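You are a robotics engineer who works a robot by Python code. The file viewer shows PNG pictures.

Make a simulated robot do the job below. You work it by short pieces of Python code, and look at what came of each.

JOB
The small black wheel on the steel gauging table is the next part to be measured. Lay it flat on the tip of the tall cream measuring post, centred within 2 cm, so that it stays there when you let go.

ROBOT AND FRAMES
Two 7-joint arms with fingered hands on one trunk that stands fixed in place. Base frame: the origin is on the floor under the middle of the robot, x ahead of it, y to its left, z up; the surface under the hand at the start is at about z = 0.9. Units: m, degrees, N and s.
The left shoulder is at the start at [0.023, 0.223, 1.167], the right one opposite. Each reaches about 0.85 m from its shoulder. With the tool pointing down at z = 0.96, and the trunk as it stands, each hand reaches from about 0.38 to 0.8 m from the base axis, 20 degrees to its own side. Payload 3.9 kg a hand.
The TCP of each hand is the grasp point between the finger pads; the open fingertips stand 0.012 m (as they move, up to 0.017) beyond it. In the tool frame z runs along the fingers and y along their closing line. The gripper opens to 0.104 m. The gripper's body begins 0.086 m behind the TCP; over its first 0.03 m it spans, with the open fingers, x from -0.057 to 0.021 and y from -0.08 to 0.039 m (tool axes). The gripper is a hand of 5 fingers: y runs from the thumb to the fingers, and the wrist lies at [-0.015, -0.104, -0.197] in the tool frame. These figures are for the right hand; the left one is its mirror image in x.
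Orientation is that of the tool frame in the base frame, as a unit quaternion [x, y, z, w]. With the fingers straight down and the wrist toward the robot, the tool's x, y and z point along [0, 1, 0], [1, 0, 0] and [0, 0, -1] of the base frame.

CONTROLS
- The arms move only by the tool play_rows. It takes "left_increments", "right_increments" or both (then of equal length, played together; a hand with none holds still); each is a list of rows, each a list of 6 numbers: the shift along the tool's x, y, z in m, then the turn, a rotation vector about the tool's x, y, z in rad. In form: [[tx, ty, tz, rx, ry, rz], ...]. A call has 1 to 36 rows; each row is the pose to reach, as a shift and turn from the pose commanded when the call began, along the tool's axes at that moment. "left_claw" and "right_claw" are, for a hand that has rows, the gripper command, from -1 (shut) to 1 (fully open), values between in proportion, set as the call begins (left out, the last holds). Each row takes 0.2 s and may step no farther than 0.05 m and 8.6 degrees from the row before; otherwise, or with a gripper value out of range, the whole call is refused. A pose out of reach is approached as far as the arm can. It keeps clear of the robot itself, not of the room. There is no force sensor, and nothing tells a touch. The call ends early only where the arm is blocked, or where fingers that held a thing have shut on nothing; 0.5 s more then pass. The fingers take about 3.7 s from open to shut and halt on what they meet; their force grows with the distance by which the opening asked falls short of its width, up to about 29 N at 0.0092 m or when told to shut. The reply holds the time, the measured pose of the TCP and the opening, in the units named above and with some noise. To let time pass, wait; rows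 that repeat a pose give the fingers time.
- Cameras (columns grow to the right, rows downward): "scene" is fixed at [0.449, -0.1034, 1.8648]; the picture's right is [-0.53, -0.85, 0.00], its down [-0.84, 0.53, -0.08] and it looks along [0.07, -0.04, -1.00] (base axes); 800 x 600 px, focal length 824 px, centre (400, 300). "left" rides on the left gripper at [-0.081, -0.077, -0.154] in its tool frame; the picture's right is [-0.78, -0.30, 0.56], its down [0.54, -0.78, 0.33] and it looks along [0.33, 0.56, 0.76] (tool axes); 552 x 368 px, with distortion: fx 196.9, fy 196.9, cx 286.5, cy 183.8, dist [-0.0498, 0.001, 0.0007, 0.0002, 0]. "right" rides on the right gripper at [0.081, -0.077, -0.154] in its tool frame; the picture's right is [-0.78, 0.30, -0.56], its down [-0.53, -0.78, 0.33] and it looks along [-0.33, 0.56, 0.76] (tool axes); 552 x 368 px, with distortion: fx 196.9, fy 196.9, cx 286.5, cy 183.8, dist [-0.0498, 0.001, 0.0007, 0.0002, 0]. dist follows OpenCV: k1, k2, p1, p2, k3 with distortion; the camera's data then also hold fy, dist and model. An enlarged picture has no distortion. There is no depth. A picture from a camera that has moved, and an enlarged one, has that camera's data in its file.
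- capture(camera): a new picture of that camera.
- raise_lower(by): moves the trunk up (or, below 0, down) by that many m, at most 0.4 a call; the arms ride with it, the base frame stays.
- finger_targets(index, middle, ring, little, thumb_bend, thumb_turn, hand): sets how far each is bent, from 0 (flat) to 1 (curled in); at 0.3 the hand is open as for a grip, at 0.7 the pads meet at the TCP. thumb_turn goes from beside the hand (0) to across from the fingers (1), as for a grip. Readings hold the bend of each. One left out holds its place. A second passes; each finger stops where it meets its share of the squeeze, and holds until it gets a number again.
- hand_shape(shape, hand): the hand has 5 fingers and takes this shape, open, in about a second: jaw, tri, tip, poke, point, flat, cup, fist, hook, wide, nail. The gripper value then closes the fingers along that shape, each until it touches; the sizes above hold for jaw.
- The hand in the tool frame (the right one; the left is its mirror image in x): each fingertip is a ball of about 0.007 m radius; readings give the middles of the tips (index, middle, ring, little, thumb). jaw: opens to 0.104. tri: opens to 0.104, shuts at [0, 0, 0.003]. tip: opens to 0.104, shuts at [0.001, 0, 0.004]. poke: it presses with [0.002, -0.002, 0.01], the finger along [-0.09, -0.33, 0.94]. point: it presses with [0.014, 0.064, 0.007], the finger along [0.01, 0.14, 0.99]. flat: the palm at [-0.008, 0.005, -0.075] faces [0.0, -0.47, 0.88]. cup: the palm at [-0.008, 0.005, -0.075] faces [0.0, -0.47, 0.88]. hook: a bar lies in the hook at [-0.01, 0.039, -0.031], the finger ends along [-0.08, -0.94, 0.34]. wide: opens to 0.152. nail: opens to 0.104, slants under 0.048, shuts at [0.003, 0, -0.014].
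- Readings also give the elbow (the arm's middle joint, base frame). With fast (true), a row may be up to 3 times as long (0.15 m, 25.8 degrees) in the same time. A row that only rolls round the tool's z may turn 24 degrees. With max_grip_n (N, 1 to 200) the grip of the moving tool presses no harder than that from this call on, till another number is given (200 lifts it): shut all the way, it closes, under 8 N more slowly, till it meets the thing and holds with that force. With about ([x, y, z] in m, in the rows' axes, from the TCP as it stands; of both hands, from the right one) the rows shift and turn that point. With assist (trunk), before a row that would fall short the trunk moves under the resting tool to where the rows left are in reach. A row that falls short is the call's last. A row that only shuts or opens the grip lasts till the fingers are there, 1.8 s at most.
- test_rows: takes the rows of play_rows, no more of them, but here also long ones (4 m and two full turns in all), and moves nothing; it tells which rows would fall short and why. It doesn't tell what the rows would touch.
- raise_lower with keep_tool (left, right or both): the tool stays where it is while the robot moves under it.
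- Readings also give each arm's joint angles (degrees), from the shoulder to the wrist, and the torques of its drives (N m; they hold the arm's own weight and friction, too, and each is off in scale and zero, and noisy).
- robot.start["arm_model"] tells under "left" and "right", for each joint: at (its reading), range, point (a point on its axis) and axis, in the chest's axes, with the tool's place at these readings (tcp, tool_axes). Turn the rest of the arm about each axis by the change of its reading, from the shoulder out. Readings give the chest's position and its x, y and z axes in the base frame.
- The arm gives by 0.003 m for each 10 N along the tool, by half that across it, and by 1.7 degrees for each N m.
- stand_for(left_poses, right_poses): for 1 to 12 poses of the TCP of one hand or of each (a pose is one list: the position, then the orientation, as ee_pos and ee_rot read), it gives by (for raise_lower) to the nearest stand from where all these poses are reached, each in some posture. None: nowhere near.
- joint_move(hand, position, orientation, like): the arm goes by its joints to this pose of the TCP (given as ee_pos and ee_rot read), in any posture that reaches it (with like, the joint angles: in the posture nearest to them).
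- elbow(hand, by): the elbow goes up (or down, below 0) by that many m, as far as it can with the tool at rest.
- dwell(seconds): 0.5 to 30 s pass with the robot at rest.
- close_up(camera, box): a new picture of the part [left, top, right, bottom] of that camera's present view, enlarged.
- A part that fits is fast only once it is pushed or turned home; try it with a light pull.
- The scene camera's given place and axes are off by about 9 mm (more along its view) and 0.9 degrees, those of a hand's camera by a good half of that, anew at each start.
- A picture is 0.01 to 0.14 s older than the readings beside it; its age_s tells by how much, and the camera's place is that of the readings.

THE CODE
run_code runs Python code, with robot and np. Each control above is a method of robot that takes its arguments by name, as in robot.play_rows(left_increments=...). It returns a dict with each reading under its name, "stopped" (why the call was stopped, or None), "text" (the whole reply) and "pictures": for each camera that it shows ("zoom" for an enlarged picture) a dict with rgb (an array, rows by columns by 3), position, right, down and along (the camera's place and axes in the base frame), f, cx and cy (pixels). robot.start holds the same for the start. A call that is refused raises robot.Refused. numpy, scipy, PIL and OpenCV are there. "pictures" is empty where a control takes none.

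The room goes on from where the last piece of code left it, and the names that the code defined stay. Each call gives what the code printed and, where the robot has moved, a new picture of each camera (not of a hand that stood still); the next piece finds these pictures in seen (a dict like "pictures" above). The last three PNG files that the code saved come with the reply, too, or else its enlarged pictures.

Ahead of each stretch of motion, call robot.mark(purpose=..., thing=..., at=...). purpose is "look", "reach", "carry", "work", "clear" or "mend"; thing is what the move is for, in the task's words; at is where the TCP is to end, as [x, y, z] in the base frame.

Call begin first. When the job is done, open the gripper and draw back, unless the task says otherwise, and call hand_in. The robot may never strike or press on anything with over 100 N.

Request:
begin()

```text
The code runs in /workdir/runs/start0.
time: 0.0
left_ee_pos: [0.434, 0.0493, 1.3232]
left_ee_rot: [0.707, 0.707, -0.001, -0.001]
left_opening: 0.1036
left_shape: jaw
left_bend: [0.3, 0.3, 0.3, 0.3, 0.3, 0.97]
left_fingertips: [[-0.0055, 0.058, 0.003], [0.0112, 0.0595, 0.0036], [0.0274, 0.0598, 0.0006], [0.0424, 0.0566, -0.0183], [-0.0003, -0.0594, 0.0019]]
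left_joint angles: [134.5, 21.1, -79.4, 84.5, 93.6, -102.7, 64.2]
left_joint torques: [14.49, 0.5, 5.4, -2.52, -0.67, 0.34, 0.04]
left_elbow: [0.2563, 0.3188, 1.3773]
right_ee_pos: [0.461, -0.3261, 1.2572]
right_ee_rot: [0.708, 0.707, -0.001, -0.001]
right_opening: 0.1037
right_shape: jaw
right_bend: [0.3, 0.3, 0.3, 0.3, 0.3, 0.97]
right_fingertips: [[0.0062, 0.0575, 0.0025], [-0.0116, 0.0592, 0.0039], [-0.0275, 0.059, 0.0002], [-0.0429, 0.0568, -0.0191], [0.0001, -0.0595, 0.0017]]
right_joint angles: [106.4, 54.8, -51.7, 94.9, -102.1, 109.7, -146.4]
right_joint torques: [13.35, -2.33, 5.79, -1.73, -0.14, -0.56, -0.3]
right_elbow: [0.2171, -0.4804, 1.2265]
trunk travel left (down, up): [-0.283, 0.109]
chest position: [-0.016, -0.0008, 1.1676]
chest axes: [[0.999, -0.0001, -0.0451], [0.0002, 1.0, 0.0012], [0.0451, -0.0012, 0.999]]
at 0 s; pictures: scene, right, left
```

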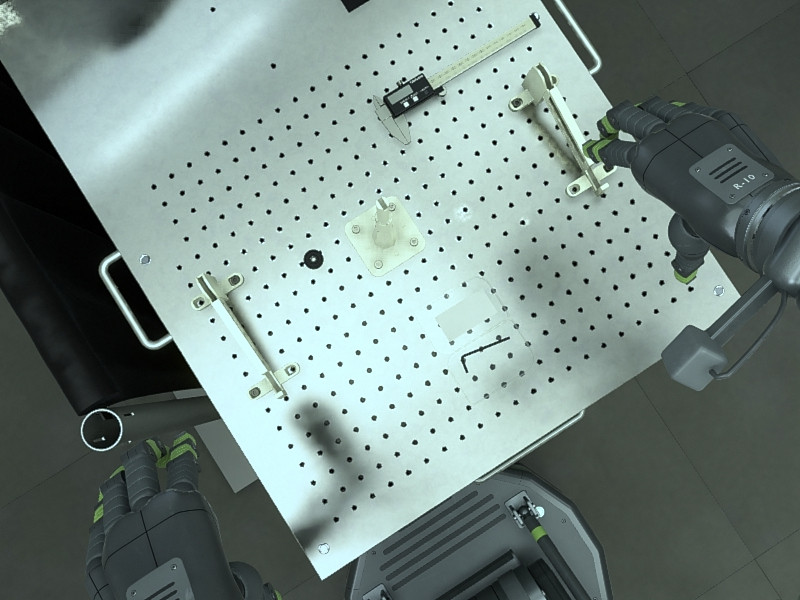

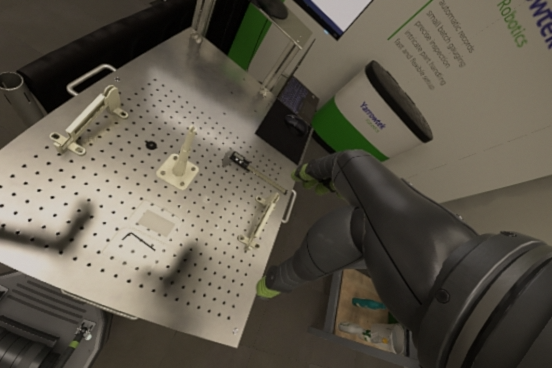

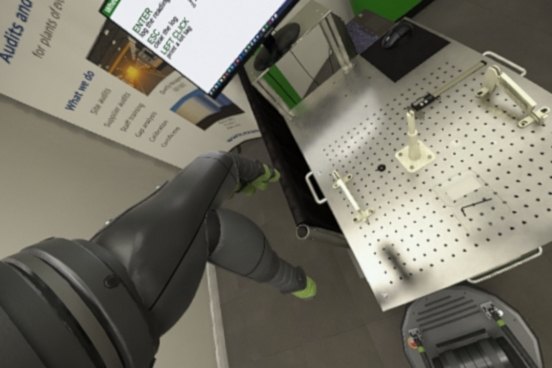

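```python
from PIL import Image
import cv2, json
print(robot.start.keys())
print(json.dumps(robot.start['arm_model'],default=str)[:5000])
P0=robot.start['pictures']
for k,v in P0.items():
    print(k,{a:b for a,b in v.items() if a!='rgb'})
z1=robot.close_up(camera='scene',box=[280,180,440,300])
z2=robot.close_up(camera='right',box=[130,110,230,200])
z3=robot.close_up(camera='left',box=[360,95,460,185])
for z in (z1,z2,z3):
    print(z['text']); print({a:b for a,b in z['pictures']['zoom'].items() if a!='rgb'}, z['pictures']['zoom']['rgb'].shape)
```

```text
dict_keys(['stopped', 'text', 'time', 'left_ee_pos', 'left_ee_rot', 'left_opening', 'left_shape', 'left_bend', 'left_fingertips', 'left_joint angles', 'left_joint torques', 'left_elbow', 'right_ee_pos', 'right_ee_rot', 'right_opening', 'right_shape', 'right_bend', 'right_fingertips', 'right_joint angles', 'right_joint torques', 'right_elbow', 'trunk travel left (down, up)', 'chest position', 'chest axes', 'pictures', 'arm_model'])
{"left": {"at": [134.54, 21.14, -79.41, 84.47, 93.58, -102.74, 64.21], "range": [[-66.0, 170.0], [-23.0, 147.0], [-147.0, 147.0], [2.0, 144.0], [-164.0, 164.0], [-115.0, 115.0], [-172.0, 172.0]], "point": [[0.0387, 0.155, 0.0004], [0.0387, 0.2245, 0.0003], [0.104, 0.26, 0.0646], [0.2588, 0.3245, 0.2223], [0.2898, 0.2486, 0.2774], [0.3282, 0.0682, 0.3683], [0.3632, 0.0681, 0.3259]], "axis": [[-0.0001, -1.0, 0.0012], [-0.7022, 0.0009, 0.712], [-0.6641, -0.3614, -0.6545], [0.7374, -0.1722, -0.6531], [-0.1866, 0.8773, -0.4421], [-0.6939, -0.4363, -0.5729], [-0.6372, 0.0014, 0.7707]], "slides": [false, false, false, false, false, false, false], "tcp": [0.4414, 0.0528, 0.176], "tool_axes": [[-0.0001, 1.0, -0.0019], [0.999, 0.0002, 0.0451], [0.0451, -0.0019, -0.999]]}, "right": {"at": [106.38, 54.78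, -51.67, 94.94, -102.15, 109.72, -146.42], "range": [[-66.0, 170.0], [-23.0, 147.0], [-147.0, 147.0], [2.0, 144.0], [-164.0, 164.0], [-115.0, 115.0], [-172.0, 172.0]], "point": [[0.0387, -0.1521, 0.0008], [0.0387, -0.2216, 0.0009], [0.0931, -0.3019, 0.017], [0.2287, -0.4801, 0.0702], [0.2782, -0.4451, 0.1482], [0.3584, -0.3378, 0.3042], [0.3934, -0.3378, 0.2618]], "axis": [[-0.0001, -1.0, 0.0012], [0.2831, -0.0012, -0.9591], [0.553, -0.8168, 0.1643], [-0.708, -0.3568, 0.6094], [0.3899, 0.522, 0.7586], [-0.4266, 0.8325, -0.3535], [0.6366, -0.0012, -0.7712]], "slides": [false, false, false, false, false, false, false], "tcp": [0.4714, -0.3231, 0.1117], "tool_axes": [[-0.0001, 1.0, -0.0017], [0.999, 0.0002, 0.0443], [0.0443, -0.0017, -0.999]]}}
scene {'position': array([ 0.449 , -0.1034,  1.8648]), 'right': array([-0.533 , -0.8461,  0.    ]), 'down': array([-0.8435,  0.5314, -0.0782]), 'along': array([ 0.0661, -0.0417, -0.9969]), 'f': 824.2, 'cx': 400.0, 'cy': 300.0, 'age_s': 0.058}
right {'position': array([ 0.3854, -0.2449,  1.4105]), 'right': array([ 0.2962, -0.7755,  0.5577]), 'down': array([-0.778 , -0.5345, -0.3301]), 'along': array([ 0.554 , -0.3361, -0.7617]), 'f': 196.9, 'cx': 286.5, 'cy': 183.8, 'fy': 196.9, 'dist': array([-0.0498,  0.001 ,  0.0007,  0.0002,  0.    ]), 'model': 'radial', 'age_s': 0.028}
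left {'position': array([ 0.3565, -0.0327,  1.4764]), 'right': array([-0.2977, -0.7755, -0.5567]), 'down': array([-0.7764,  0.5361, -0.3314]), 'along': array([ 0.5554,  0.3335, -0.7618]), 'f': 196.9, 'cx': 286.5, 'cy': 183.8, 'fy': 196.9, 'dist': array([-0.0498,  0.001 ,  0.0007,  0.0002,  0.    ]), 'model': 'radial', 'age_s': 0.04}
5.00 times; it has an f, cx and cy of its own
{'position': array([ 0.449 , -0.1034,  1.8648]), 'right': array([-0.533 , -0.8461,  0.    ]), 'down': array([-0.8435,  0.5314, -0.0782]), 'along': array([ 0.0661, -0.0417, -0.9969]), 'f': 4121.2, 'cx': 600.0, 'cy': 600.0, 'age_s': 0.058} (600, 800, 3)
3.97 times; it has an f, cx and cy of its own
{'position': array([ 0.3854, -0.2449,  1.4105]), 'right': array([ 0.2962, -0.7755,  0.5577]), 'down': array([-0.778 , -0.5345, -0.3301]), 'along': array([ 0.554 , -0.3361, -0.7617]), 'f': 781.5, 'cx': 712.8, 'cy': 306.0, 'age_s': 0.028} (372, 552, 3)
3.91 times; it has an f, cx and cy of its own
{'position': array([ 0.3565, -0.0327,  1.4764]), 'right': array([-0.2977, -0.7755, -0.5567]), 'down': array([-0.7764,  0.5361, -0.3314]), 'along': array([ 0.5554,  0.3335, -0.7618]), 'f': 769.9, 'cx': -227.0, 'cy': 367.5, 'age_s': 0.04} (372, 552, 3)
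at 0 s; pictures: 002_zoom.png, 003_zoom.png, 004_zoom.png
```

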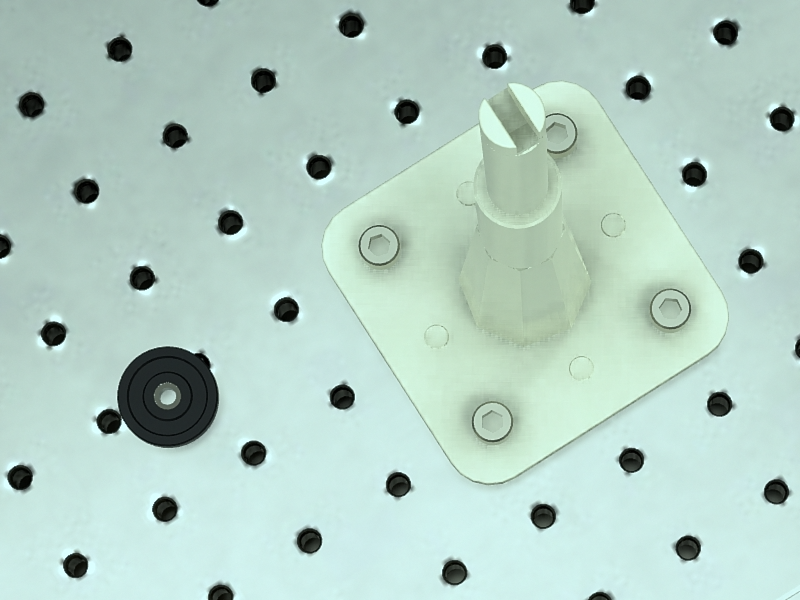

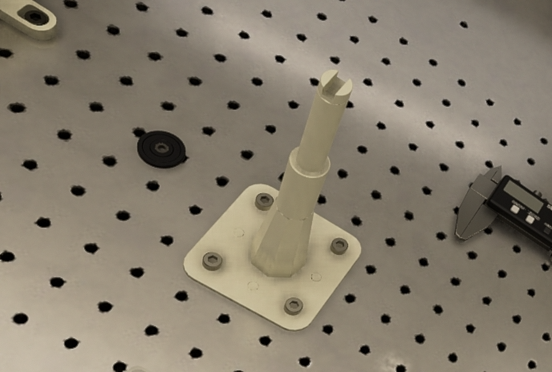

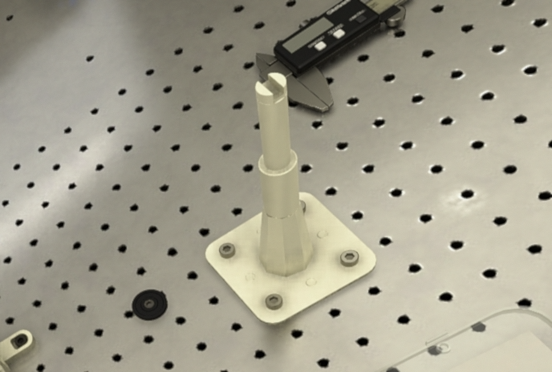

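```python
Z1,Z2,Z3=[z['pictures']['zoom'] for z in (z1,z2,z3)]
def ray(c,u,v):
    if 'dist' in c:
        K=np.array([[c['f'],0,c['cx']],[0,c['fy'],c['cy']],[0,0,1]])
        x,y=cv2.undistortPoints(np.array([[[u,v]]],float),K,np.array(c['dist']))[0,0]
    else:
        x,y=(u-c['cx'])/c['f'],(v-c['cy'])/c['f']
    d=x*c['right']+y*c['down']+c['along']
    return np.array(c['position']),d/np.linalg.norm(d)
def tri(rs):
    A=np.zeros((3,3));b=np.zeros(3)
    for o,d in rs:
        M=np.eye(3)-np.outer(d,d);A+=M;b+=M@o
    p=np.linalg.solve(A,b)
    return p,[np.linalg.norm(np.cross(p-o,d)) for o,d in rs]
def onz(r,z):
    o,d=r;return o+d*(z-o[2])/d[2]
def proj(c,p):
    q=np.array(p)-c['position'];x,y,z=q@c['right'],q@c['down'],q@c['along']
    x,y=x/z,y/z
    if 'dist' in c:
        k1,k2,p1,p2,k3=c['dist'];r2=x*x+y*y;s=1+k1*r2+k2*r2*r2
        x,y=x*s+2*p1*x*y+p2*(r2+2*x*x),y*s+p1*(r2+2*y*y)+2*p2*x*y
    return np.array([c['cx']+c['f']*x,c['cy']+c['f']*y])
np.set_printoptions(precision=4,suppress=True)
pts={'wheel':[(168,396.5),(162,148.5),(149.5,303.5)],'tip':[(512,116),(336,82),(271,84)],
'sA':[(379,245),(264,199.5),(227,249)],'sB':[(492,421.5),(211.5,260),(274,300)],'sC':[(671,308.5),(294,305),(349.5,257)]}
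for k,v in pts.items():
    rs=[ray(c,*uv) for c,uv in zip((Z1,Z2,Z3),v)]
    print(k,tri(rs),tri(rs[1:]))
a=robot.close_up(camera='right',box=[135,133,168,157])
b=robot.close_up(camera='left',box=[365,156,398,180])
c=robot.close_up(camera='scene',box=[290,240,338,276])
for z in (a,b,c): print(z['text'],{a:b for a,b in z['pictures']['zoom'].items() if a in('f','cx','cy')})
```

```text
wheel (array([ 0.6168, -0.0879,  0.9057]), [np.float64(0.010663883708423891), np.float64(0.009309959670081814), np.float64(0.00897555311007759)]) (array([ 0.6377, -0.0869,  0.8718]), [np.float64(0.0034132987501421714), np.float64(0.003413298750142138)])
tip (array([ 0.5933, -0.1737,  1.101 ]), [np.float64(0.008458399462473), np.float64(0.00827398196206345), np.float64(0.00732734613073126)]) (array([ 0.6117, -0.1773,  1.0797]), [np.float64(0.001814136457768577), np.float64(0.00181413645776864)])
sA (array([ 0.6187, -0.1485,  0.9139]), [np.float64(0.009951566179679265), np.float64(0.009292957570240139), np.float64(0.008679654141603047)]) (array([ 0.6402, -0.1512,  0.8786]), [np.float64(0.0032026358120472963), np.float64(0.0032026358120472624)])
sB (array([ 0.5701, -0.1488,  0.9112]), [np.float64(0.010171488666280664), np.float64(0.008631074610928161), np.float64(0.00863267454859535)]) (array([ 0.5869, -0.1515,  0.8798]), [np.float64(0.003523983578929402), np.float64(0.0035239835789291425)])
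sC (array([ 0.5699, -0.1982,  0.9127]), [np.float64(0.010008691463073564), np.float64(0.00914222081280097), np.float64(0.008607428239764209)]) (array([ 0.5883, -0.2043,  0.877 ]), [np.float64(0.003240349566068284), np.float64(0.003240349566068579)])
11.85 times; it has an f, cx and cy of its own {'f': 2333.6, 'cx': 1924.2, 'cy': 661.0}
11.85 times; it has an f, cx and cy of its own {'f': 2333.6, 'cx': -866.0, 'cy': 377.3}
16.00 times; it has an f, cx and cy of its own {'f': 13187.9, 'cx': 1776.0, 'cy': 972.0}
at 0 s; pictures: 005_zoom.png, 006_zoom.png, 007_zoom.png
```

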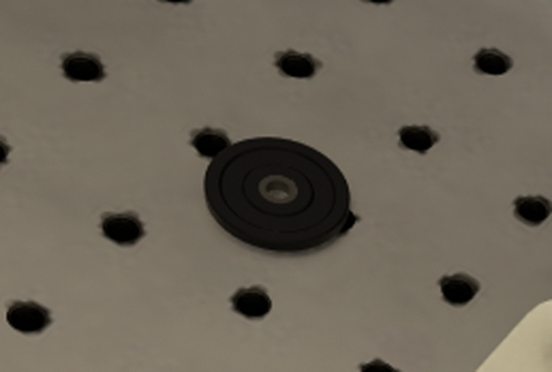

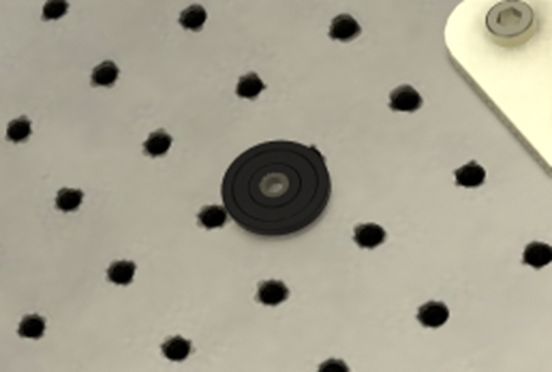

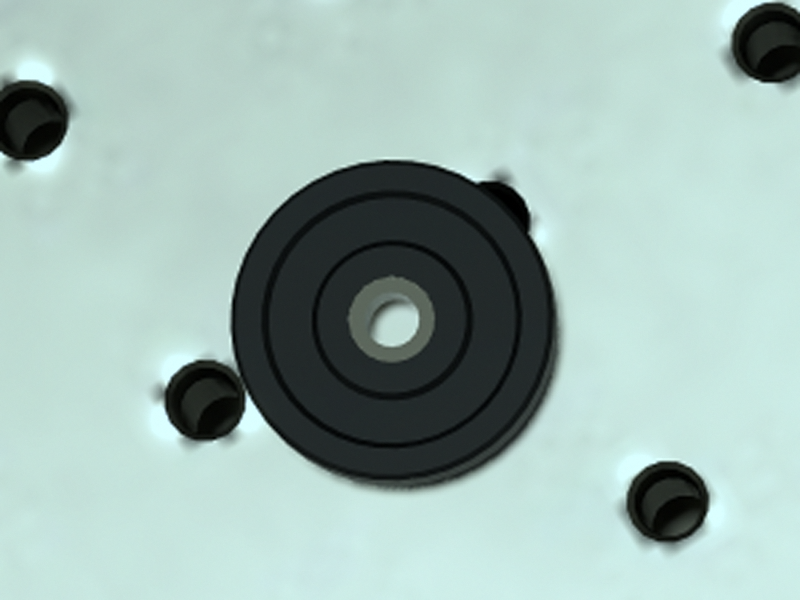

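```python
from scipy.spatial.transform import Rotation as Rot
from scipy.optimize import least_squares
from scipy import ndimage as ndi
ZA,ZB,ZC=[z['pictures']['zoom'] for z in (a,b,c)]
def blobs(c,amin,amax,k=41,th=0.55):
    g=cv2.cvtColor(c['rgb'],cv2.COLOR_RGB2GRAY)
    bg=cv2.medianBlur(g,k).astype(float)
    m=(g<th*bg)&(bg>50)
    m=ndi.binary_fill_holes(m)
    n,lab,st,ce=cv2.connectedComponentsWithStats(m.astype(np.uint8))
    H,W=g.shape;out=[]
    for i in range(1,n):
        x,y,w,h,A=st[i]
        if amin<=A<=amax and x>0 and y>0 and x+w<W and y+h<H and A>0.55*w*h and max(w,h)<2.2*min(w,h): out.append((*ce[i],A))
    return np.array(out)
B1=blobs(Z1,300,700,81);B2=blobs(Z2,25,220);B3=blobs(Z3,20,200)
print(len(B1),len(B2),len(B3))
for c_,B,k in ((Z1,B1,0),(Z2,B2,1),(Z3,B3,2)):
    w=onz(ray(c_,*pts['wheel'][k]),0.884)
    P=np.array([onz(ray(c_,u,v),0.88) for u,v,_ in B])
    d=P[:,:2]-w[:2]
    o=np.argsort(np.linalg.norm(d,axis=1))[:8]
    print(w);print(d[o])
```

```text
31 109 123
[ 0.6106 -0.0829  0.884 ]
[[-0.0218 -0.01  ]
 [-0.022   0.015 ]
 [ 0.0286 -0.0098]
 [ 0.0285  0.0154]
 [ 0.0035 -0.0351]
 [ 0.003   0.0404]
 [-0.0216 -0.0353]
 [ 0.0288 -0.0348]]
[ 0.6283 -0.091   0.884 ]
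[[-0.0225 -0.0095]
 [-0.0225  0.016 ]
 [ 0.0292 -0.0097]
 [ 0.0289  0.0162]
 [ 0.0036 -0.0354]
 [-0.0224 -0.0353]
 [ 0.0032  0.0418]
 [ 0.0291 -0.0354]]
[ 0.6357 -0.0859  0.884 ]
[[-0.0225 -0.0099]
 [-0.0227  0.0156]
 [ 0.0297 -0.0098]
 [ 0.0294  0.0161]
 [ 0.0038 -0.0357]
 [ 0.0033  0.0417]
 [-0.0222 -0.0358]
 [ 0.0296 -0.0356]]
at 0 s; pictures: none, as the robot has not moved
```

```python
views=[]  # dict(cam, c, obs=[(i,j,u,v)])
def cam_adj(c,par):
    # par: position error and rotation error, both in the camera's own axes
    R0=np.array([c['right'],c['down'],c['along']]).T
    U,_,Vt=np.linalg.svd(R0);R0=U@Vt
    R=R0@Rot.from_rotvec(par[3:6]).as_matrix()
    d={k:v for k,v in c.items()}
    d['position']=np.array(c['position'])+R0@par[:3];d['right'],d['down'],d['along']=R.T
    return d
def projN(c,P):
    q=np.atleast_2d(P)-c['position'];z=q@c['along'];x,y=q@c['right']/z,q@c['down']/z
    if 'dist' in c:
        k1,k2,p1,p2,k3=c['dist'];r2=x*x+y*y;s=1+k1*r2+k2*r2*r2
        x,y=x*s+2*p1*x*y+p2*(r2+2*x*x),y*s+p1*(r2+2*y*y)+2*p2*x*y
    return np.c_[c['cx']+c['f']*x,c['cy']+c['f']*y]
for nm,c_,B,k in (('scene',Z1,B1,0),('right',Z2,B2,1),('left',Z3,B3,2)):
    zt={'scene':0.888,'right':0.895,'left':0.9}[nm]
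    w=onz(ray(c_,*pts['wheel'][k]),zt+0.004)
    P=np.array([onz(ray(c_,u,v),zt) for u,v,_ in B])
    g=(P[:,:2]-w[:2]-[0.0033,-0.0095])/0.025
    ij=np.round(g);ok=(np.abs(g-ij).max(1)<0.25)
    print(nm,ok.sum(),len(ok))
    views.append(dict(cam=nm,c=c_,ij=ij[ok],uv=B[ok,:2]))
CI={'scene':0,'right':1,'left':2}
def gridP(x,ij):
    gx,gy,gz,yaw,p=x[18:23]
    c,s=np.cos(yaw),np.sin(yaw)
    return np.c_[gx+p*(c*ij[:,0]-s*ij[:,1]),gy+p*(s*ij[:,0]+c*ij[:,1]),np.full(len(ij),gz)]
def res(x,pitch_sig=1e-5):
    r=[]
    for v in views:
        k=CI[v['cam']];c=cam_adj(v['c'],x[6*k:6*k+6])
        r.append(((projN(c,gridP(x,v['ij']))-v['uv'])/1.0).ravel())
    for k,(sp,sr) in enumerate(((0.007,0.009),(0.003,0.005),(0.003,0.005))):
        r.append(x[6*k:6*k+3]/sp);r.append(x[6*k+3:6*k+6]/sr)
    r.append([(x[22]-0.025)/pitch_sig])
    return np.concatenate(r)
x0=np.r_[np.zeros(18),0.625,-0.098,0.897,0,0.025]
s=least_squares(res,x0,loss='soft_l1',x_scale=1e-3);X=s.x
print(X[:18].reshape(3,6),X[18:],np.median(np.abs(s.fun)))
s2=least_squares(lambda x:res(x,1e-2),x0,loss='soft_l1',x_scale=1e-3);print(s2.x[18:])
for k,v in pts.items():
    rs=[ray(cam_adj(c_,X[6*i:6*i+6]),*uv) for i,(c_,uv) in enumerate(zip((Z1,Z2,Z3),v))]
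    print(k,tri(rs))
```

```text
scene 31 31
right 109 109
left 123 123
[[-0.0025 -0.0055 -0.0076  0.0081  0.0019  0.002 ]
 [-0.002  -0.0002 -0.0012  0.0049 -0.0039  0.0011]
 [ 0.0024 -0.0007  0.0002 -0.0045  0.0099  0.0023]] [ 0.624  -0.0994  0.8968  0.0048  0.025 ] 0.11521511928430073
[ 0.6231 -0.0995  0.8985  0.0048  0.0249]
wheel (array([ 0.6208, -0.0898,  0.9001]), [np.float64(0.00024199403413213564), np.float64(0.00016601693838262877), np.float64(9.355424486563404e-05)])
tip (array([ 0.5983, -0.1762,  1.0952]), [np.float64(0.0004226064898790698), np.float64(0.0004426032402826272), np.float64(0.00048604404814479315)])
sA (array([ 0.6235, -0.1509,  0.9062]), [np.float64(0.0001612361119109199), np.float64(0.00021622045238432882), np.float64(0.000325482060089777)])
sB (array([ 0.5735, -0.1512,  0.9061]), [np.float64(0.0002120228922961755), np.float64(0.00022944453223096268), np.float64(0.0001607417203992467)])
sC (array([ 0.574 , -0.2014,  0.9052]), [np.float64(0.00010356941391452208), np.float64(0.000271139695741192), np.float64(0.00022627558739089982)])
at 0 s; pictures: none, as the robot has not moved
```

```python
C0={k:cam_adj(P0[k],X[6*i:6*i+6]) for k,i in CI.items()}
for nm,uv in {'pipe':[(102,430),(10,81),(303,232)],'fixtop':[(203,277),(108,87),(334,173)]}.items():
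    print(nm,tri([ray(C0[k],*p) for k,p in zip(('scene','right','left'),uv)]))
def Rdown(yaw):
    return Rot.from_euler('z',yaw,degrees=True)*Rot.from_matrix(np.array([[0,1,0],[1,0,0],[0,0,-1.]]))
st=robot.start
cur_p=np.array(st['left_ee_pos']);cur_R=Rot.from_quat(st['left_ee_rot'])
def rows_for(poses,p0,R0):
    return [list(map(float,np.r_[R0.inv().apply(np.array(p)-p0),(R0.inv()*R).as_rotvec()])) for p,R in poses]
W=np.array([0.6208,-0.0898,0.897]);T=np.array([0.5983,-0.1762,1.0952])
for yaw in (-15,-30,-45,-60,-75):
    R=Rdown(yaw)
    poses=[(W+[0,0,0.08],R),(W+[0,0,0.003],R),(W+[0,0,0.23],R),(T+[0,0,0.03],R),(T,R),(T+[0,0,0.08],R)]
    t=robot.test_rows(left_increments=rows_for(poses,cur_p,cur_R))
    print(yaw,R.inv().apply(T-W),t['text'])
zt=robot.close_up(camera='scene',box=[362,188,402,218]);ZT=zt['pictures']['zoom']
zr=robot.close_up(camera='right',box=[177,119,210,141]);ZR=zr['pictures']['zoom']
zl=robot.close_up(camera='left',box=[394,103,427,125]);ZL=zl['pictures']['zoom']
```

```text
pipe (array([0.5885, 0.24  , 0.8541]), [np.float64(0.000913776595519214), np.float64(0.0016733222532613755), np.float64(0.001577205971562033)])
fixtop (array([0.6522, 0.027 , 0.9722]), [np.float64(0.006415315215259681), np.float64(0.005112734457887519), np.float64(0.0013511787112728568)])
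-15 [-0.0893  0.0006 -0.1982] left hand would fall short: row 6 (row 6: the arm would meet the robot's body; short by 0.026 m and 0.0 degrees; the last pose is in reach with the trunk moved by 0.05 m; with assist the robot looks for a place from which the rows are in reach)
left fingertips at the last pose, as now bent (base frame): [[0.652, -0.195, 1.174], [0.658, -0.179, 1.173], [0.663, -0.163, 1.177], [0.664, -0.148, 1.196], [0.541, -0.159, 1.174]]
-30 [-0.0861  0.0237 -0.1982] every row is in reach
left fingertips at the last pose, as now bent (base frame): [[0.645, -0.209, 1.174], [0.654, -0.195, 1.173], [0.664, -0.18, 1.177], [0.669, -0.166, 1.196], [0.547, -0.145, 1.174]]
-45 [-0.077   0.0452 -0.1982] left hand would fall short: row 6 (row 6: the arm would meet the robot's body; short by 0.014 m and 0.0 degrees; the last pose is in reach with the trunk moved by 0.05 m; with assist the robot looks for a place from which the rows are in reach)
left fingertips at the last pose, as now bent (base frame): [[0.635, -0.22, 1.174], [0.647, -0.209, 1.173], [0.66, -0.197, 1.177], [0.668, -0.185, 1.196], [0.556, -0.133, 1.174]]
-60 [-0.0627  0.0636 -0.1982] left hand would fall short: row 4, 6 (row 4: joint 2 at its end (1 is at the shoulder); short by 0.018 m and 0.0 degrees; the last pose is in reach with the trunk moved by 0.1 m; with assist the robot looks for a place from which the rows are in reach)
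left fingertips at the last pose, as now bent (base frame): [[0.622, -0.228, 1.174], [0.637, -0.22, 1.173], [0.652, -0.213, 1.177], [0.663, -0.202, 1.196], [0.568, -0.124, 1.175]]
-75 [-0.0441  0.0776 -0.1982] left hand would fall short: row 3, 4, 5, 6 (row 3: the arm is stretched; short by 0.04 m and 0.0 degrees; no clear posture reaches the last pose from here; it does with the tool turned by [-15.0, -26.0, 0.0] degrees about the base axes; with assist the robot looks for a place from which the rows are in reach)
left fingertips at the last pose, as now bent (base frame): [[0.607, -0.232, 1.174], [0.624, -0.229, 1.173], [0.64, -0.225, 1.177], [0.654, -0.219, 1.196], [0.582, -0.118, 1.175]]
at 0 s; pictures: scene, 013_zoom.png, 014_zoom.png, 015_zoom.png
```

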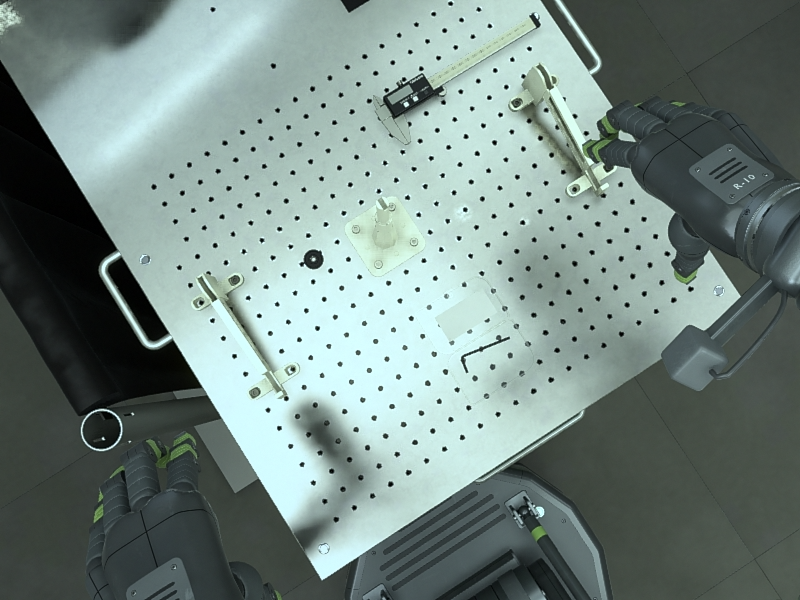

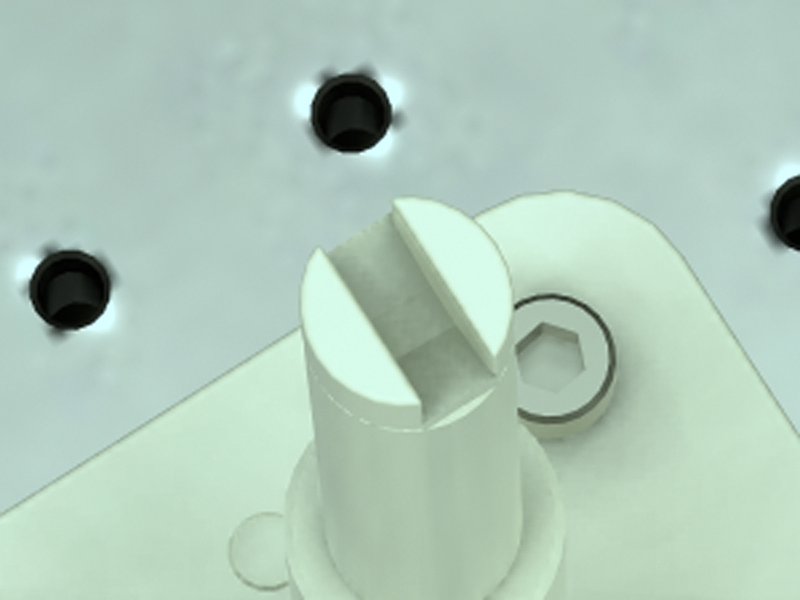

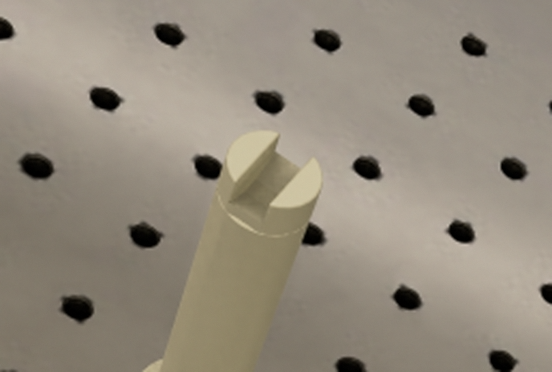

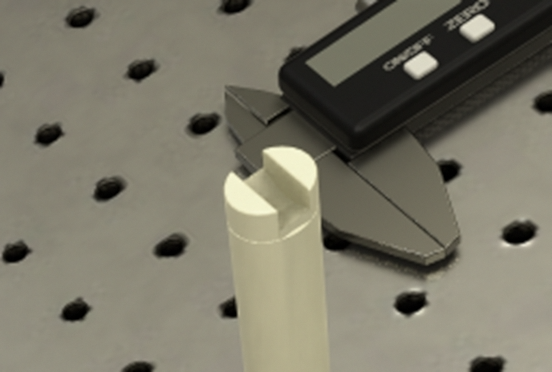

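```python
cor={'FL':[(319,248),(279,132),(233,171)],'NL':[(420,403),(233,180),(277,212)],'FR':[(395,199),(316,157),(263,150)],'NR':[(496,355),(270,206),(308,190)]}
CP={}
for k,v in cor.items():
    p,e=tri([ray(cam_adj(c_,X[6*i:6*i+6]),*uv) for i,(c_,uv) in enumerate(zip((ZT,ZR,ZL),v))]);CP[k]=p;print(k,p,np.array(e))
T=np.mean(list(CP.values()),0);print('T',T)
Wt,e=tri([ray(cam_adj(c_,X[6*i:6*i+6]),*uv) for i,(c_,uv) in enumerate(zip((ZC,ZA,ZB),[(391.5,319),(278,188.5),(274.5,184.5)]))]);print('W',Wt,np.array(e))
def show(r,h='left'):
    print('stopped',r['stopped'],'t',r['time'])
    for k in ('ee_pos','ee_rot','opening','bend','fingertips','joint angles','joint torques','elbow'): print(' ',k,r[h+'_'+k])
    print('  chest',r['chest position'])
hover=np.array([Wt[0],Wt[1],0.897+0.04])
robot.mark(purpose='reach',thing='small black wheel',at=[float(Wt[0]),float(Wt[1]),0.90])
r=robot.hand_shape(shape='nail',hand='left');show(r)
ss=lambda t:np.clip(t,0,1)**2*(3-2*np.clip(t,0,1))
N=18;poses=[]
for i in range(1,N+1):
    t=i/N;a_=ss(t/0.85);b_=ss(t)
    p=np.r_[cur_p[:2]+(hover-cur_p)[:2]*a_,cur_p[2]+(hover[2]-cur_p[2])*b_]
    poses.append((p,Rdown(-30*a_)))
rows=rows_for(poses,cur_p,cur_R)
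t=robot.test_rows(left_increments=rows);print(t['text'])
if 'every row is in reach' in t['text']:
    r=robot.play_rows(left_increments=rows,left_claw=2*0.035/0.104-1);show(r)
    cur_p,cur_R=poses[-1];print(cur_p,cur_R.as_quat())
```

```text
FL [ 0.604  -0.1736  1.0953] [0.0004 0.0005 0.0005]
NL [ 0.5928 -0.1735  1.095 ] [0.0006 0.0005 0.0005]
FR [ 0.6044 -0.1791  1.0946] [0.0005 0.0006 0.0006]
NR [ 0.5931 -0.179   1.0944] [0.0006 0.0004 0.0006]
T [ 0.5986 -0.1763  1.0948]
W [ 0.6208 -0.0895  0.9002] [0.0001 0.0002 0.0003]
stopped None t 0.9
  ee_pos [0.4336, 0.0496, 1.3233]
  ee_rot [0.707, 0.707, -0.001, -0.001]
  opening 0.1034
  bend [0.31, 0.9, 0.92, 0.92, 0.3, 0.97]
  fingertips [[-0.0004, 0.0575, 0.0023], [0.0091, -0.0029, -0.0435], [0.0254, -0.008, -0.0498], [0.0363, -0.0094, -0.0564], [-0.0003, -0.0594, 0.0019]]
  joint angles [134.6, 21.1, -79.4, 84.5, 93.6, -102.8, 64.2]
  joint torques [13.91, 0.73, 5.04, -2.4, -0.63, 0.37, 0.02]
  elbow [0.2516, 0.3233, 1.3801]
  chest [-0.0161, -0.0008, 1.1676]
every row is in reach
left fingertips at the last pose, as now bent (base frame): [[0.671, -0.117, 0.936], [0.623, -0.079, 0.981], [0.626, -0.062, 0.988], [0.63, -0.052, 0.994], [0.57, -0.059, 0.936]]
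stopped None t 5.8
  ee_pos [0.6209, -0.0872, 0.9372]
  ee_rot [0.865, 0.502, 0.001, 0.001]
  opening 0.0344
  bend [0.68, 0.93, 0.95, 0.96, 0.49, 1.0]
  fingertips [[-0.0015, 0.0244, -0.0134], [0.0087, -0.0031, -0.0472], [0.0243, -0.0067, -0.0557], [0.036, -0.0079, -0.0626], [-0.0016, -0.0255, -0.0157]]
  joint angles [90.7, 2.6, -93.1, 58.7, 70.7, -53.7, 33.2]
  joint torques [21.47, -0.61, 6.76, 0.38, -0.15, 0.53, 0.01]
  elbow [0.3507, 0.2167, 1.1558]
  chest [-0.0156, -0.0015, 1.1699]
[ 0.6208 -0.0895  0.937 ] [0.866 0.5   0.    0.   ]
at 6 s; pictures: scene, left
```

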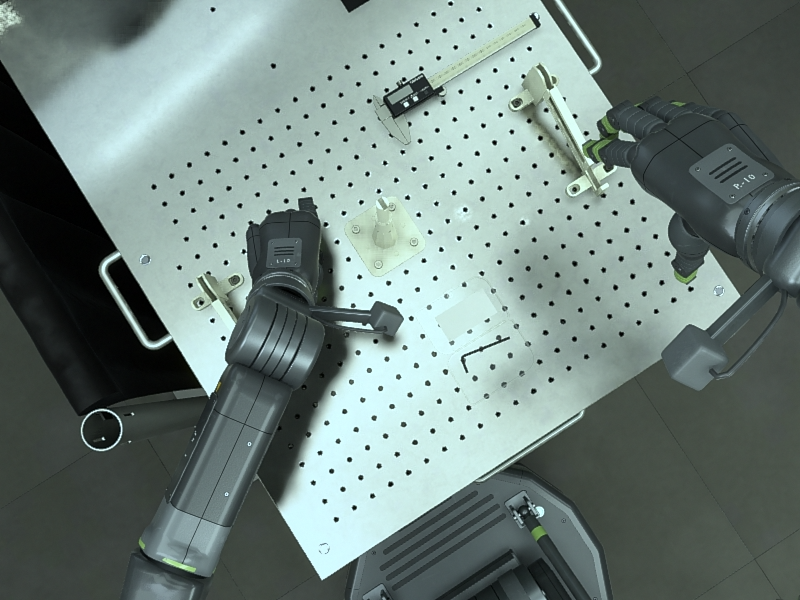

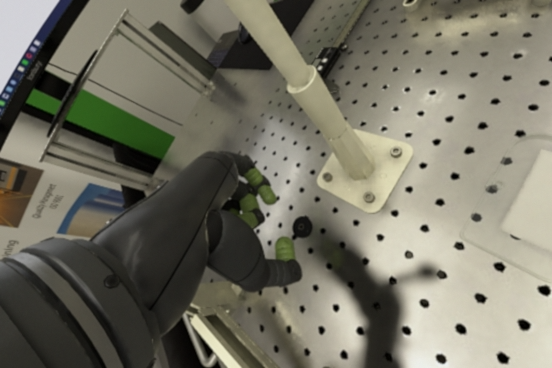

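```python
r_h=r;L1=seen['left']
zl=robot.close_up(camera='left',box=[230,165,365,265]);ZL1=zl['pictures']['zoom']
zr=robot.close_up(camera='right',box=[115,105,195,165]);ZR1=zr['pictures']['zoom']
def overlay(c,par,P,fn,sc=2):
    im=cv2.resize(c['rgb'],None,fx=sc,fy=sc,interpolation=cv2.INTER_CUBIC)
    im=(255*(im/255.)**0.7).astype(np.uint8)
    ca=cam_adj(c,par)
    for p,rad in P:
        u,v=(projN(ca,p)[0]+0.5)*sc-0.5;d=(p-ca['position'])@ca['along']
        cv2.circle(im,(int(round(u)),int(round(v))),2,(255,0,0),-1)
        if rad: cv2.circle(im,(int(round(u)),int(round(v))),int(round(rad*ca['f']/d*sc)),(255,0,0),1)
    Image.fromarray(im).save(fn)
def tips(r):
    return np.array(r['left_ee_pos'])+Rot.from_quat(r['left_ee_rot']).apply(np.array(r['left_fingertips']))
tp=tips(r)
PP=[(tp[0],0.007),(tp[4],0.007),(Wt,0),(np.array(r['left_ee_pos']),0)]
overlay(ZL1,X[12:18],PP,'l1.png');overlay(ZR1,X[6:12],PP,'r1.png')
print(zl.keys());print({k:v for k,v in ZL1.items() if k!='rgb'});print({k:v for k,v in L1.items() if k!='rgb'});print({k:v for k,v in ZR1.items() if k!='rgb'})
```

```text
dict_keys(['stopped', 'text', '3.67 times; it has an f, cx and cy of its own', 'pictures'])
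{'position': array([ 0.5128, -0.1204,  1.0926]), 'right': array([-0.6418, -0.5257, -0.5584]), 'down': array([-0.4057,  0.8506, -0.3344]), 'along': array([ 0.6507,  0.0119, -0.7592]), 'f': 722.3, 'cx': 234.6, 'cy': 69.5, 'age_s': 0.016}
{'position': array([ 0.5128, -0.1204,  1.0926]), 'right': array([-0.6418, -0.5257, -0.5584]), 'down': array([-0.4057,  0.8506, -0.3344]), 'along': array([ 0.6507,  0.0119, -0.7592]), 'f': 196.9, 'cx': 286.5, 'cy': 183.8, 'fy': 196.9, 'dist': array([-0.0498,  0.001 ,  0.0007,  0.0002,  0.    ]), 'model': 'radial', 'age_s': 0.016}
{'position': array([ 0.3855, -0.245 ,  1.4106]), 'right': array([ 0.2968, -0.776 ,  0.5567]), 'down': array([-0.7783, -0.5342, -0.3298]), 'along': array([ 0.5532, -0.3354, -0.7625]), 'f': 1143.2, 'cx': 1069.5, 'cy': 482.8, 'age_s': 0.037}
at 6 s; pictures: l1.png, r1.png
```

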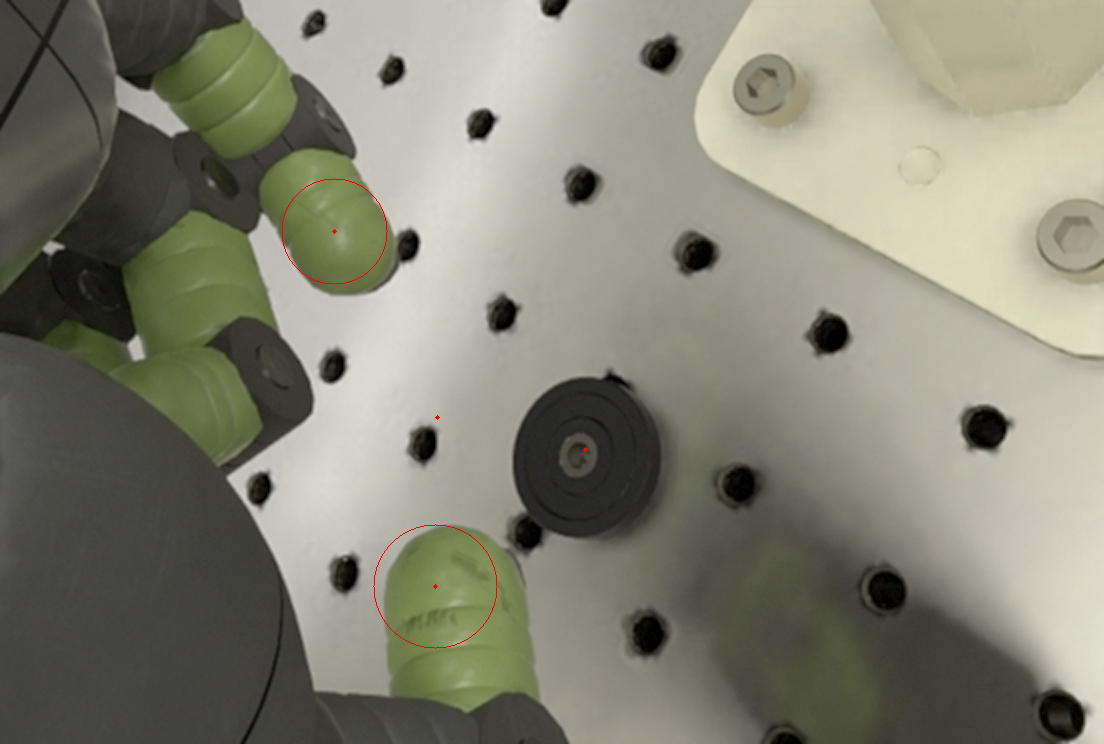

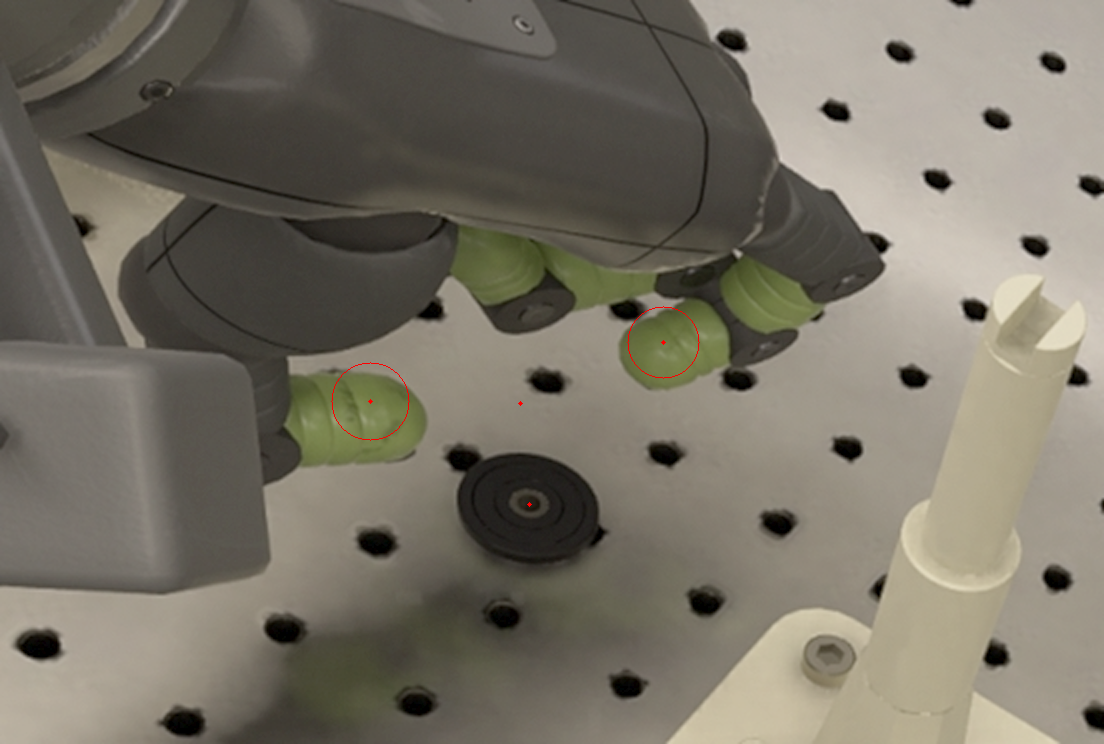

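```python
def match(c,par,X,tol=0.22):
    ca=cam_adj(c,par)
    # expected hole area at the picture's middle
    H,Wd=c['rgb'].shape[:2]
    B=blobs(c,8,3000,k=61,th=0.5)
    out=[]
    for u,v,A in B:
        o,d=ray(ca,u,v)
        if d[2]>-0.3: continue
        P=onz((o,d),X[20]);dist=(P-o)@ca['along']
        Aexp=np.pi*(0.003*c['f']/dist)**2*(-d[2])/(d@ca['along'])
        cs,sn=np.cos(X[21]),np.sin(X[21]);q=P[:2]-X[18:20]
        g=np.array([cs*q[0]+sn*q[1],-sn*q[0]+cs*q[1]])/0.025;ij=np.round(g)
        if np.abs(g-ij).max()<tol and 0.65<A/Aexp<1.6: out.append((*ij,u,v))
    return np.array(out).reshape(-1,4)
def localize(cs,par0):
    ms=[match(c,par0,X) for c in cs]
    def f(p):
        return np.concatenate([(projN(cam_adj(c,p),gridP(X,m[:,:2]))-m[:,2:]).ravel()/0.3 for c,m in zip(cs,ms) if len(m)]+[(p-par0)[:3]/0.002,(p-par0)[3:]/0.004])
    s=least_squares(f,par0,loss='soft_l1',x_scale=1e-3)
    print('n',[len(m) for m in ms],'med px',0.3*np.median(np.abs(s.fun)),'par',s.x,'d',s.x-par0)
    return s.x,ms
def zoom(cam,box): return robot.close_up(camera=cam,box=[int(round(v)) for v in box])['pictures']['zoom']
Ls=[ZL1,zoom('left',[330,200,510,320]),zoom('left',[340,40,520,160]),zoom('left',[240,250,420,368])]
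pL1,mL1=localize(Ls,X[12:18])
Rs=[ZR1,zoom('right',[160,190,260,260]),zoom('right',[150,250,250,320]),zoom('right',[180,130,270,190])]
pR1,mR1=localize(Rs,X[6:12])
print([c['position'] for c in Ls])
print('wheel',tri([ray(cam_adj(ZL1,pL1),577.5/2-.25,455/2-.25),ray(cam_adj(ZR1,pR1),529/2-.25,503/2-.25)]))
ZL2=zoom('left',[245,180,335,262]);ZR2=zoom('right',[128,122,174,153])
for c_,fn in ((ZL2,'l1.png'),(ZR2,'r1.png')): overlay(c_,pL1,[],fn)
```

```text
n [15, 16, 31, 18] med px 0.21167524111448002 par [ 0.003  -0.0024  0.0006 -0.0076  0.011   0.0049] d [ 0.0006 -0.0016  0.0004 -0.0031  0.0011  0.0025]
n [23, 59, 40, 55] med px 0.12619345079792765 par [-0.0025 -0.0008 -0.0013  0.0046 -0.0029  0.0006] d [-0.0005 -0.0006 -0.0001 -0.0003  0.001  -0.0005]
[array([ 0.5128, -0.1204,  1.0926]), array([ 0.5128, -0.1204,  1.0926]), array([ 0.5128, -0.1204,  1.0926]), array([ 0.5128, -0.1204,  1.0926])]
wheel (array([ 0.621 , -0.0894,  0.9007]), [np.float64(4.29231170824324e-05), np.float64(4.292311708225039e-05)])
at 6 s; pictures: l1.png, r1.png
```

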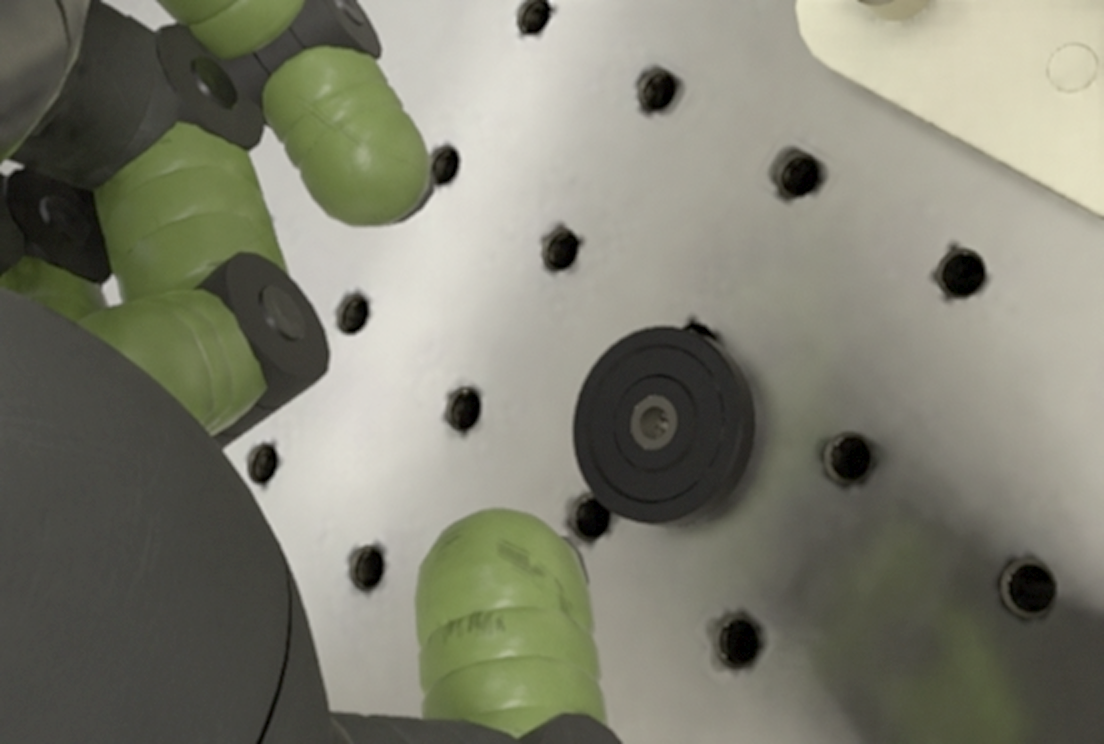

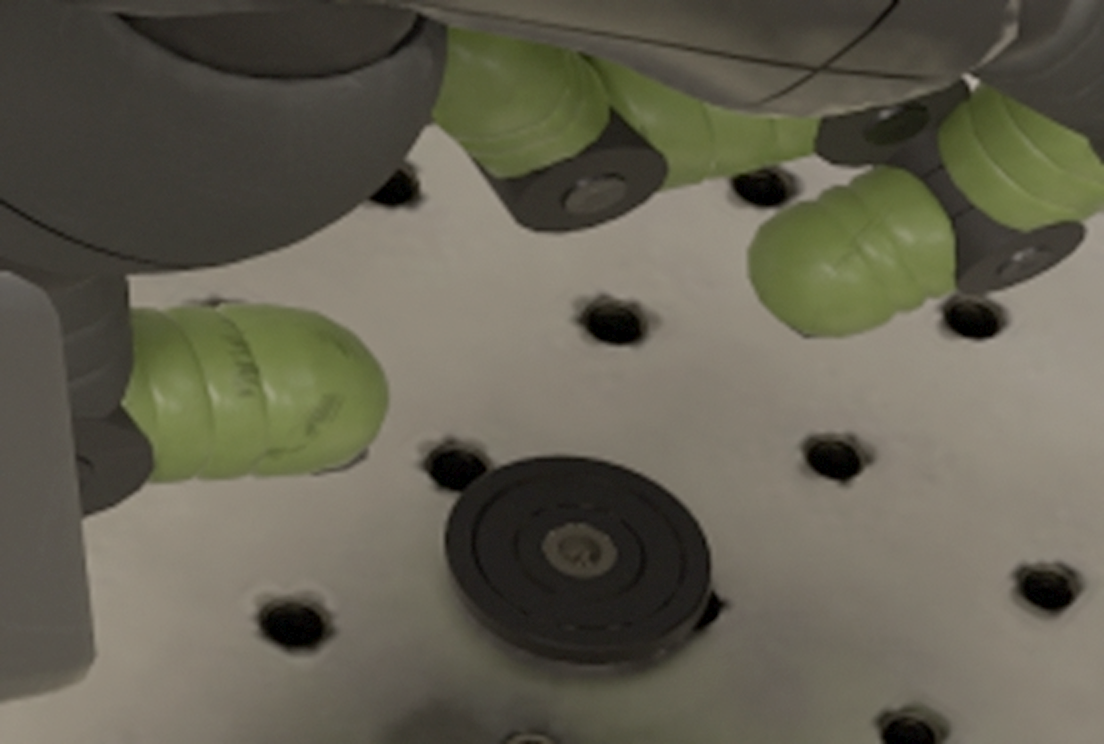

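```python
cl,cr=cam_adj(ZL2,pL1),cam_adj(ZR2,pR1)
h2=lambda uv:(uv[0]/2-.25,uv[1]/2-.25)
ee=np.array(r_h['left_ee_pos']);Rm=Rot.from_quat(r_h['left_ee_rot'])
Q={}
for k,(ul,ur) in {'index':((365,163),(820,268)),'thumb':((500,590),(308,392)),'thumbnail':((565,538),(368,450)),'thumbnail2':((589,582),(315,474)),'indexnail':((400,221),(806,336)),'wheel':((654,422),(579,549))}.items():
    p,e=tri([ray(cl,*h2(ul)),ray(cr,*h2(ur))]);Q[k]=p
    print(k,p,np.array(e),'tool',Rm.inv().apply(p-ee))
for uv in ((574,430),(668,327),(650,521),(600,355)):
    print('rad',np.linalg.norm(onz(ray(cl,*h2(uv)),Q['wheel'][2])-Q['wheel']))
print(Rm.as_matrix())
```

```text
index [ 0.639  -0.1011  0.9503] [0.0001 0.0001] tool [-0.0031  0.0226 -0.0131]
thumb [ 0.6005 -0.0759  0.9444] [0.0005 0.0005] tool [-0.0003 -0.0233 -0.0073]
thumbnail [ 0.6005 -0.082   0.9394] [0. 0.] tool [-0.0056 -0.0203 -0.0023]
thumbnail2 [ 0.5948 -0.0808  0.9409] [0.0001 0.0001] tool [-0.0074 -0.0258 -0.0038]
indexnail [ 0.6396 -0.0985  0.9375] [0.0024 0.0024] tool [-0.0005  0.0219 -0.0003]
wheel [ 0.621  -0.0894  0.9005] [0. 0.] tool [-0.0018  0.0011  0.0367]
rad 0.011491215529885872
rad 0.011718527098866985
rad 0.011741569363484949
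rad 0.011866422093439388
[[ 0.4961  0.8683  0.0027]
 [ 0.8683 -0.4961 -0.0007]
 [ 0.0007  0.0027 -1.    ]]
at 6 s; pictures: none, as the robot has not moved
```

```python
def go(ps,R=None,**kw):
    global cur_p,cur_R
    poses=[(np.array(p,float),cur_R if R is None else R[i]) for i,p in enumerate(ps)]
    r=robot.play_rows(left_increments=rows_for(poses,cur_p,cur_R),**kw)
    cur_p,cur_R=poses[-1];show(r);print('  cmd',cur_p)
    if r['stopped']: print(r['text'])
    return r
def line(p,n): return [cur_p+(np.array(p)-cur_p)*ss(i/n) for i in range(1,n+1)]
r=go(line([0.6224,-0.0885,0.898],5))
ZL2=zoom('left',[240,180,330,262]);ZR2=zoom('right',[128,128,174,159])
tp=tips(r);PP=[(tp[0],0.007),(tp[4],0.007),(Q['wheel'],0)]
overlay(ZL2,pL1,PP,'l1.png');overlay(ZR2,pR1,PP,'r1.png')
```

```text
stopped None t 7.3
  ee_pos [0.6215, -0.0863, 0.8989]
  ee_rot [0.865, 0.501, 0.001, 0.001]
  opening 0.0344
  bend [0.68, 0.93, 0.95, 0.96, 0.49, 1.0]
  fingertips [[-0.0015, 0.0244, -0.0134], [0.0087, -0.0031, -0.0472], [0.0243, -0.0067, -0.0557], [0.036, -0.0079, -0.0626], [-0.0016, -0.0255, -0.0157]]
  joint angles [87.6, 2.1, -95.6, 57.0, 69.3, -49.8, 33.8]
  joint torques [20.98, 0.18, 6.32, 0.86, -0.35, 0.67, 0.03]
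  elbow [0.3479, 0.2134, 1.1378]
  chest [-0.0155, -0.0016, 1.1697]
  cmd [ 0.6224 -0.0885  0.898 ]
at 7 s; pictures: scene, left, l1.png, r1.png
```

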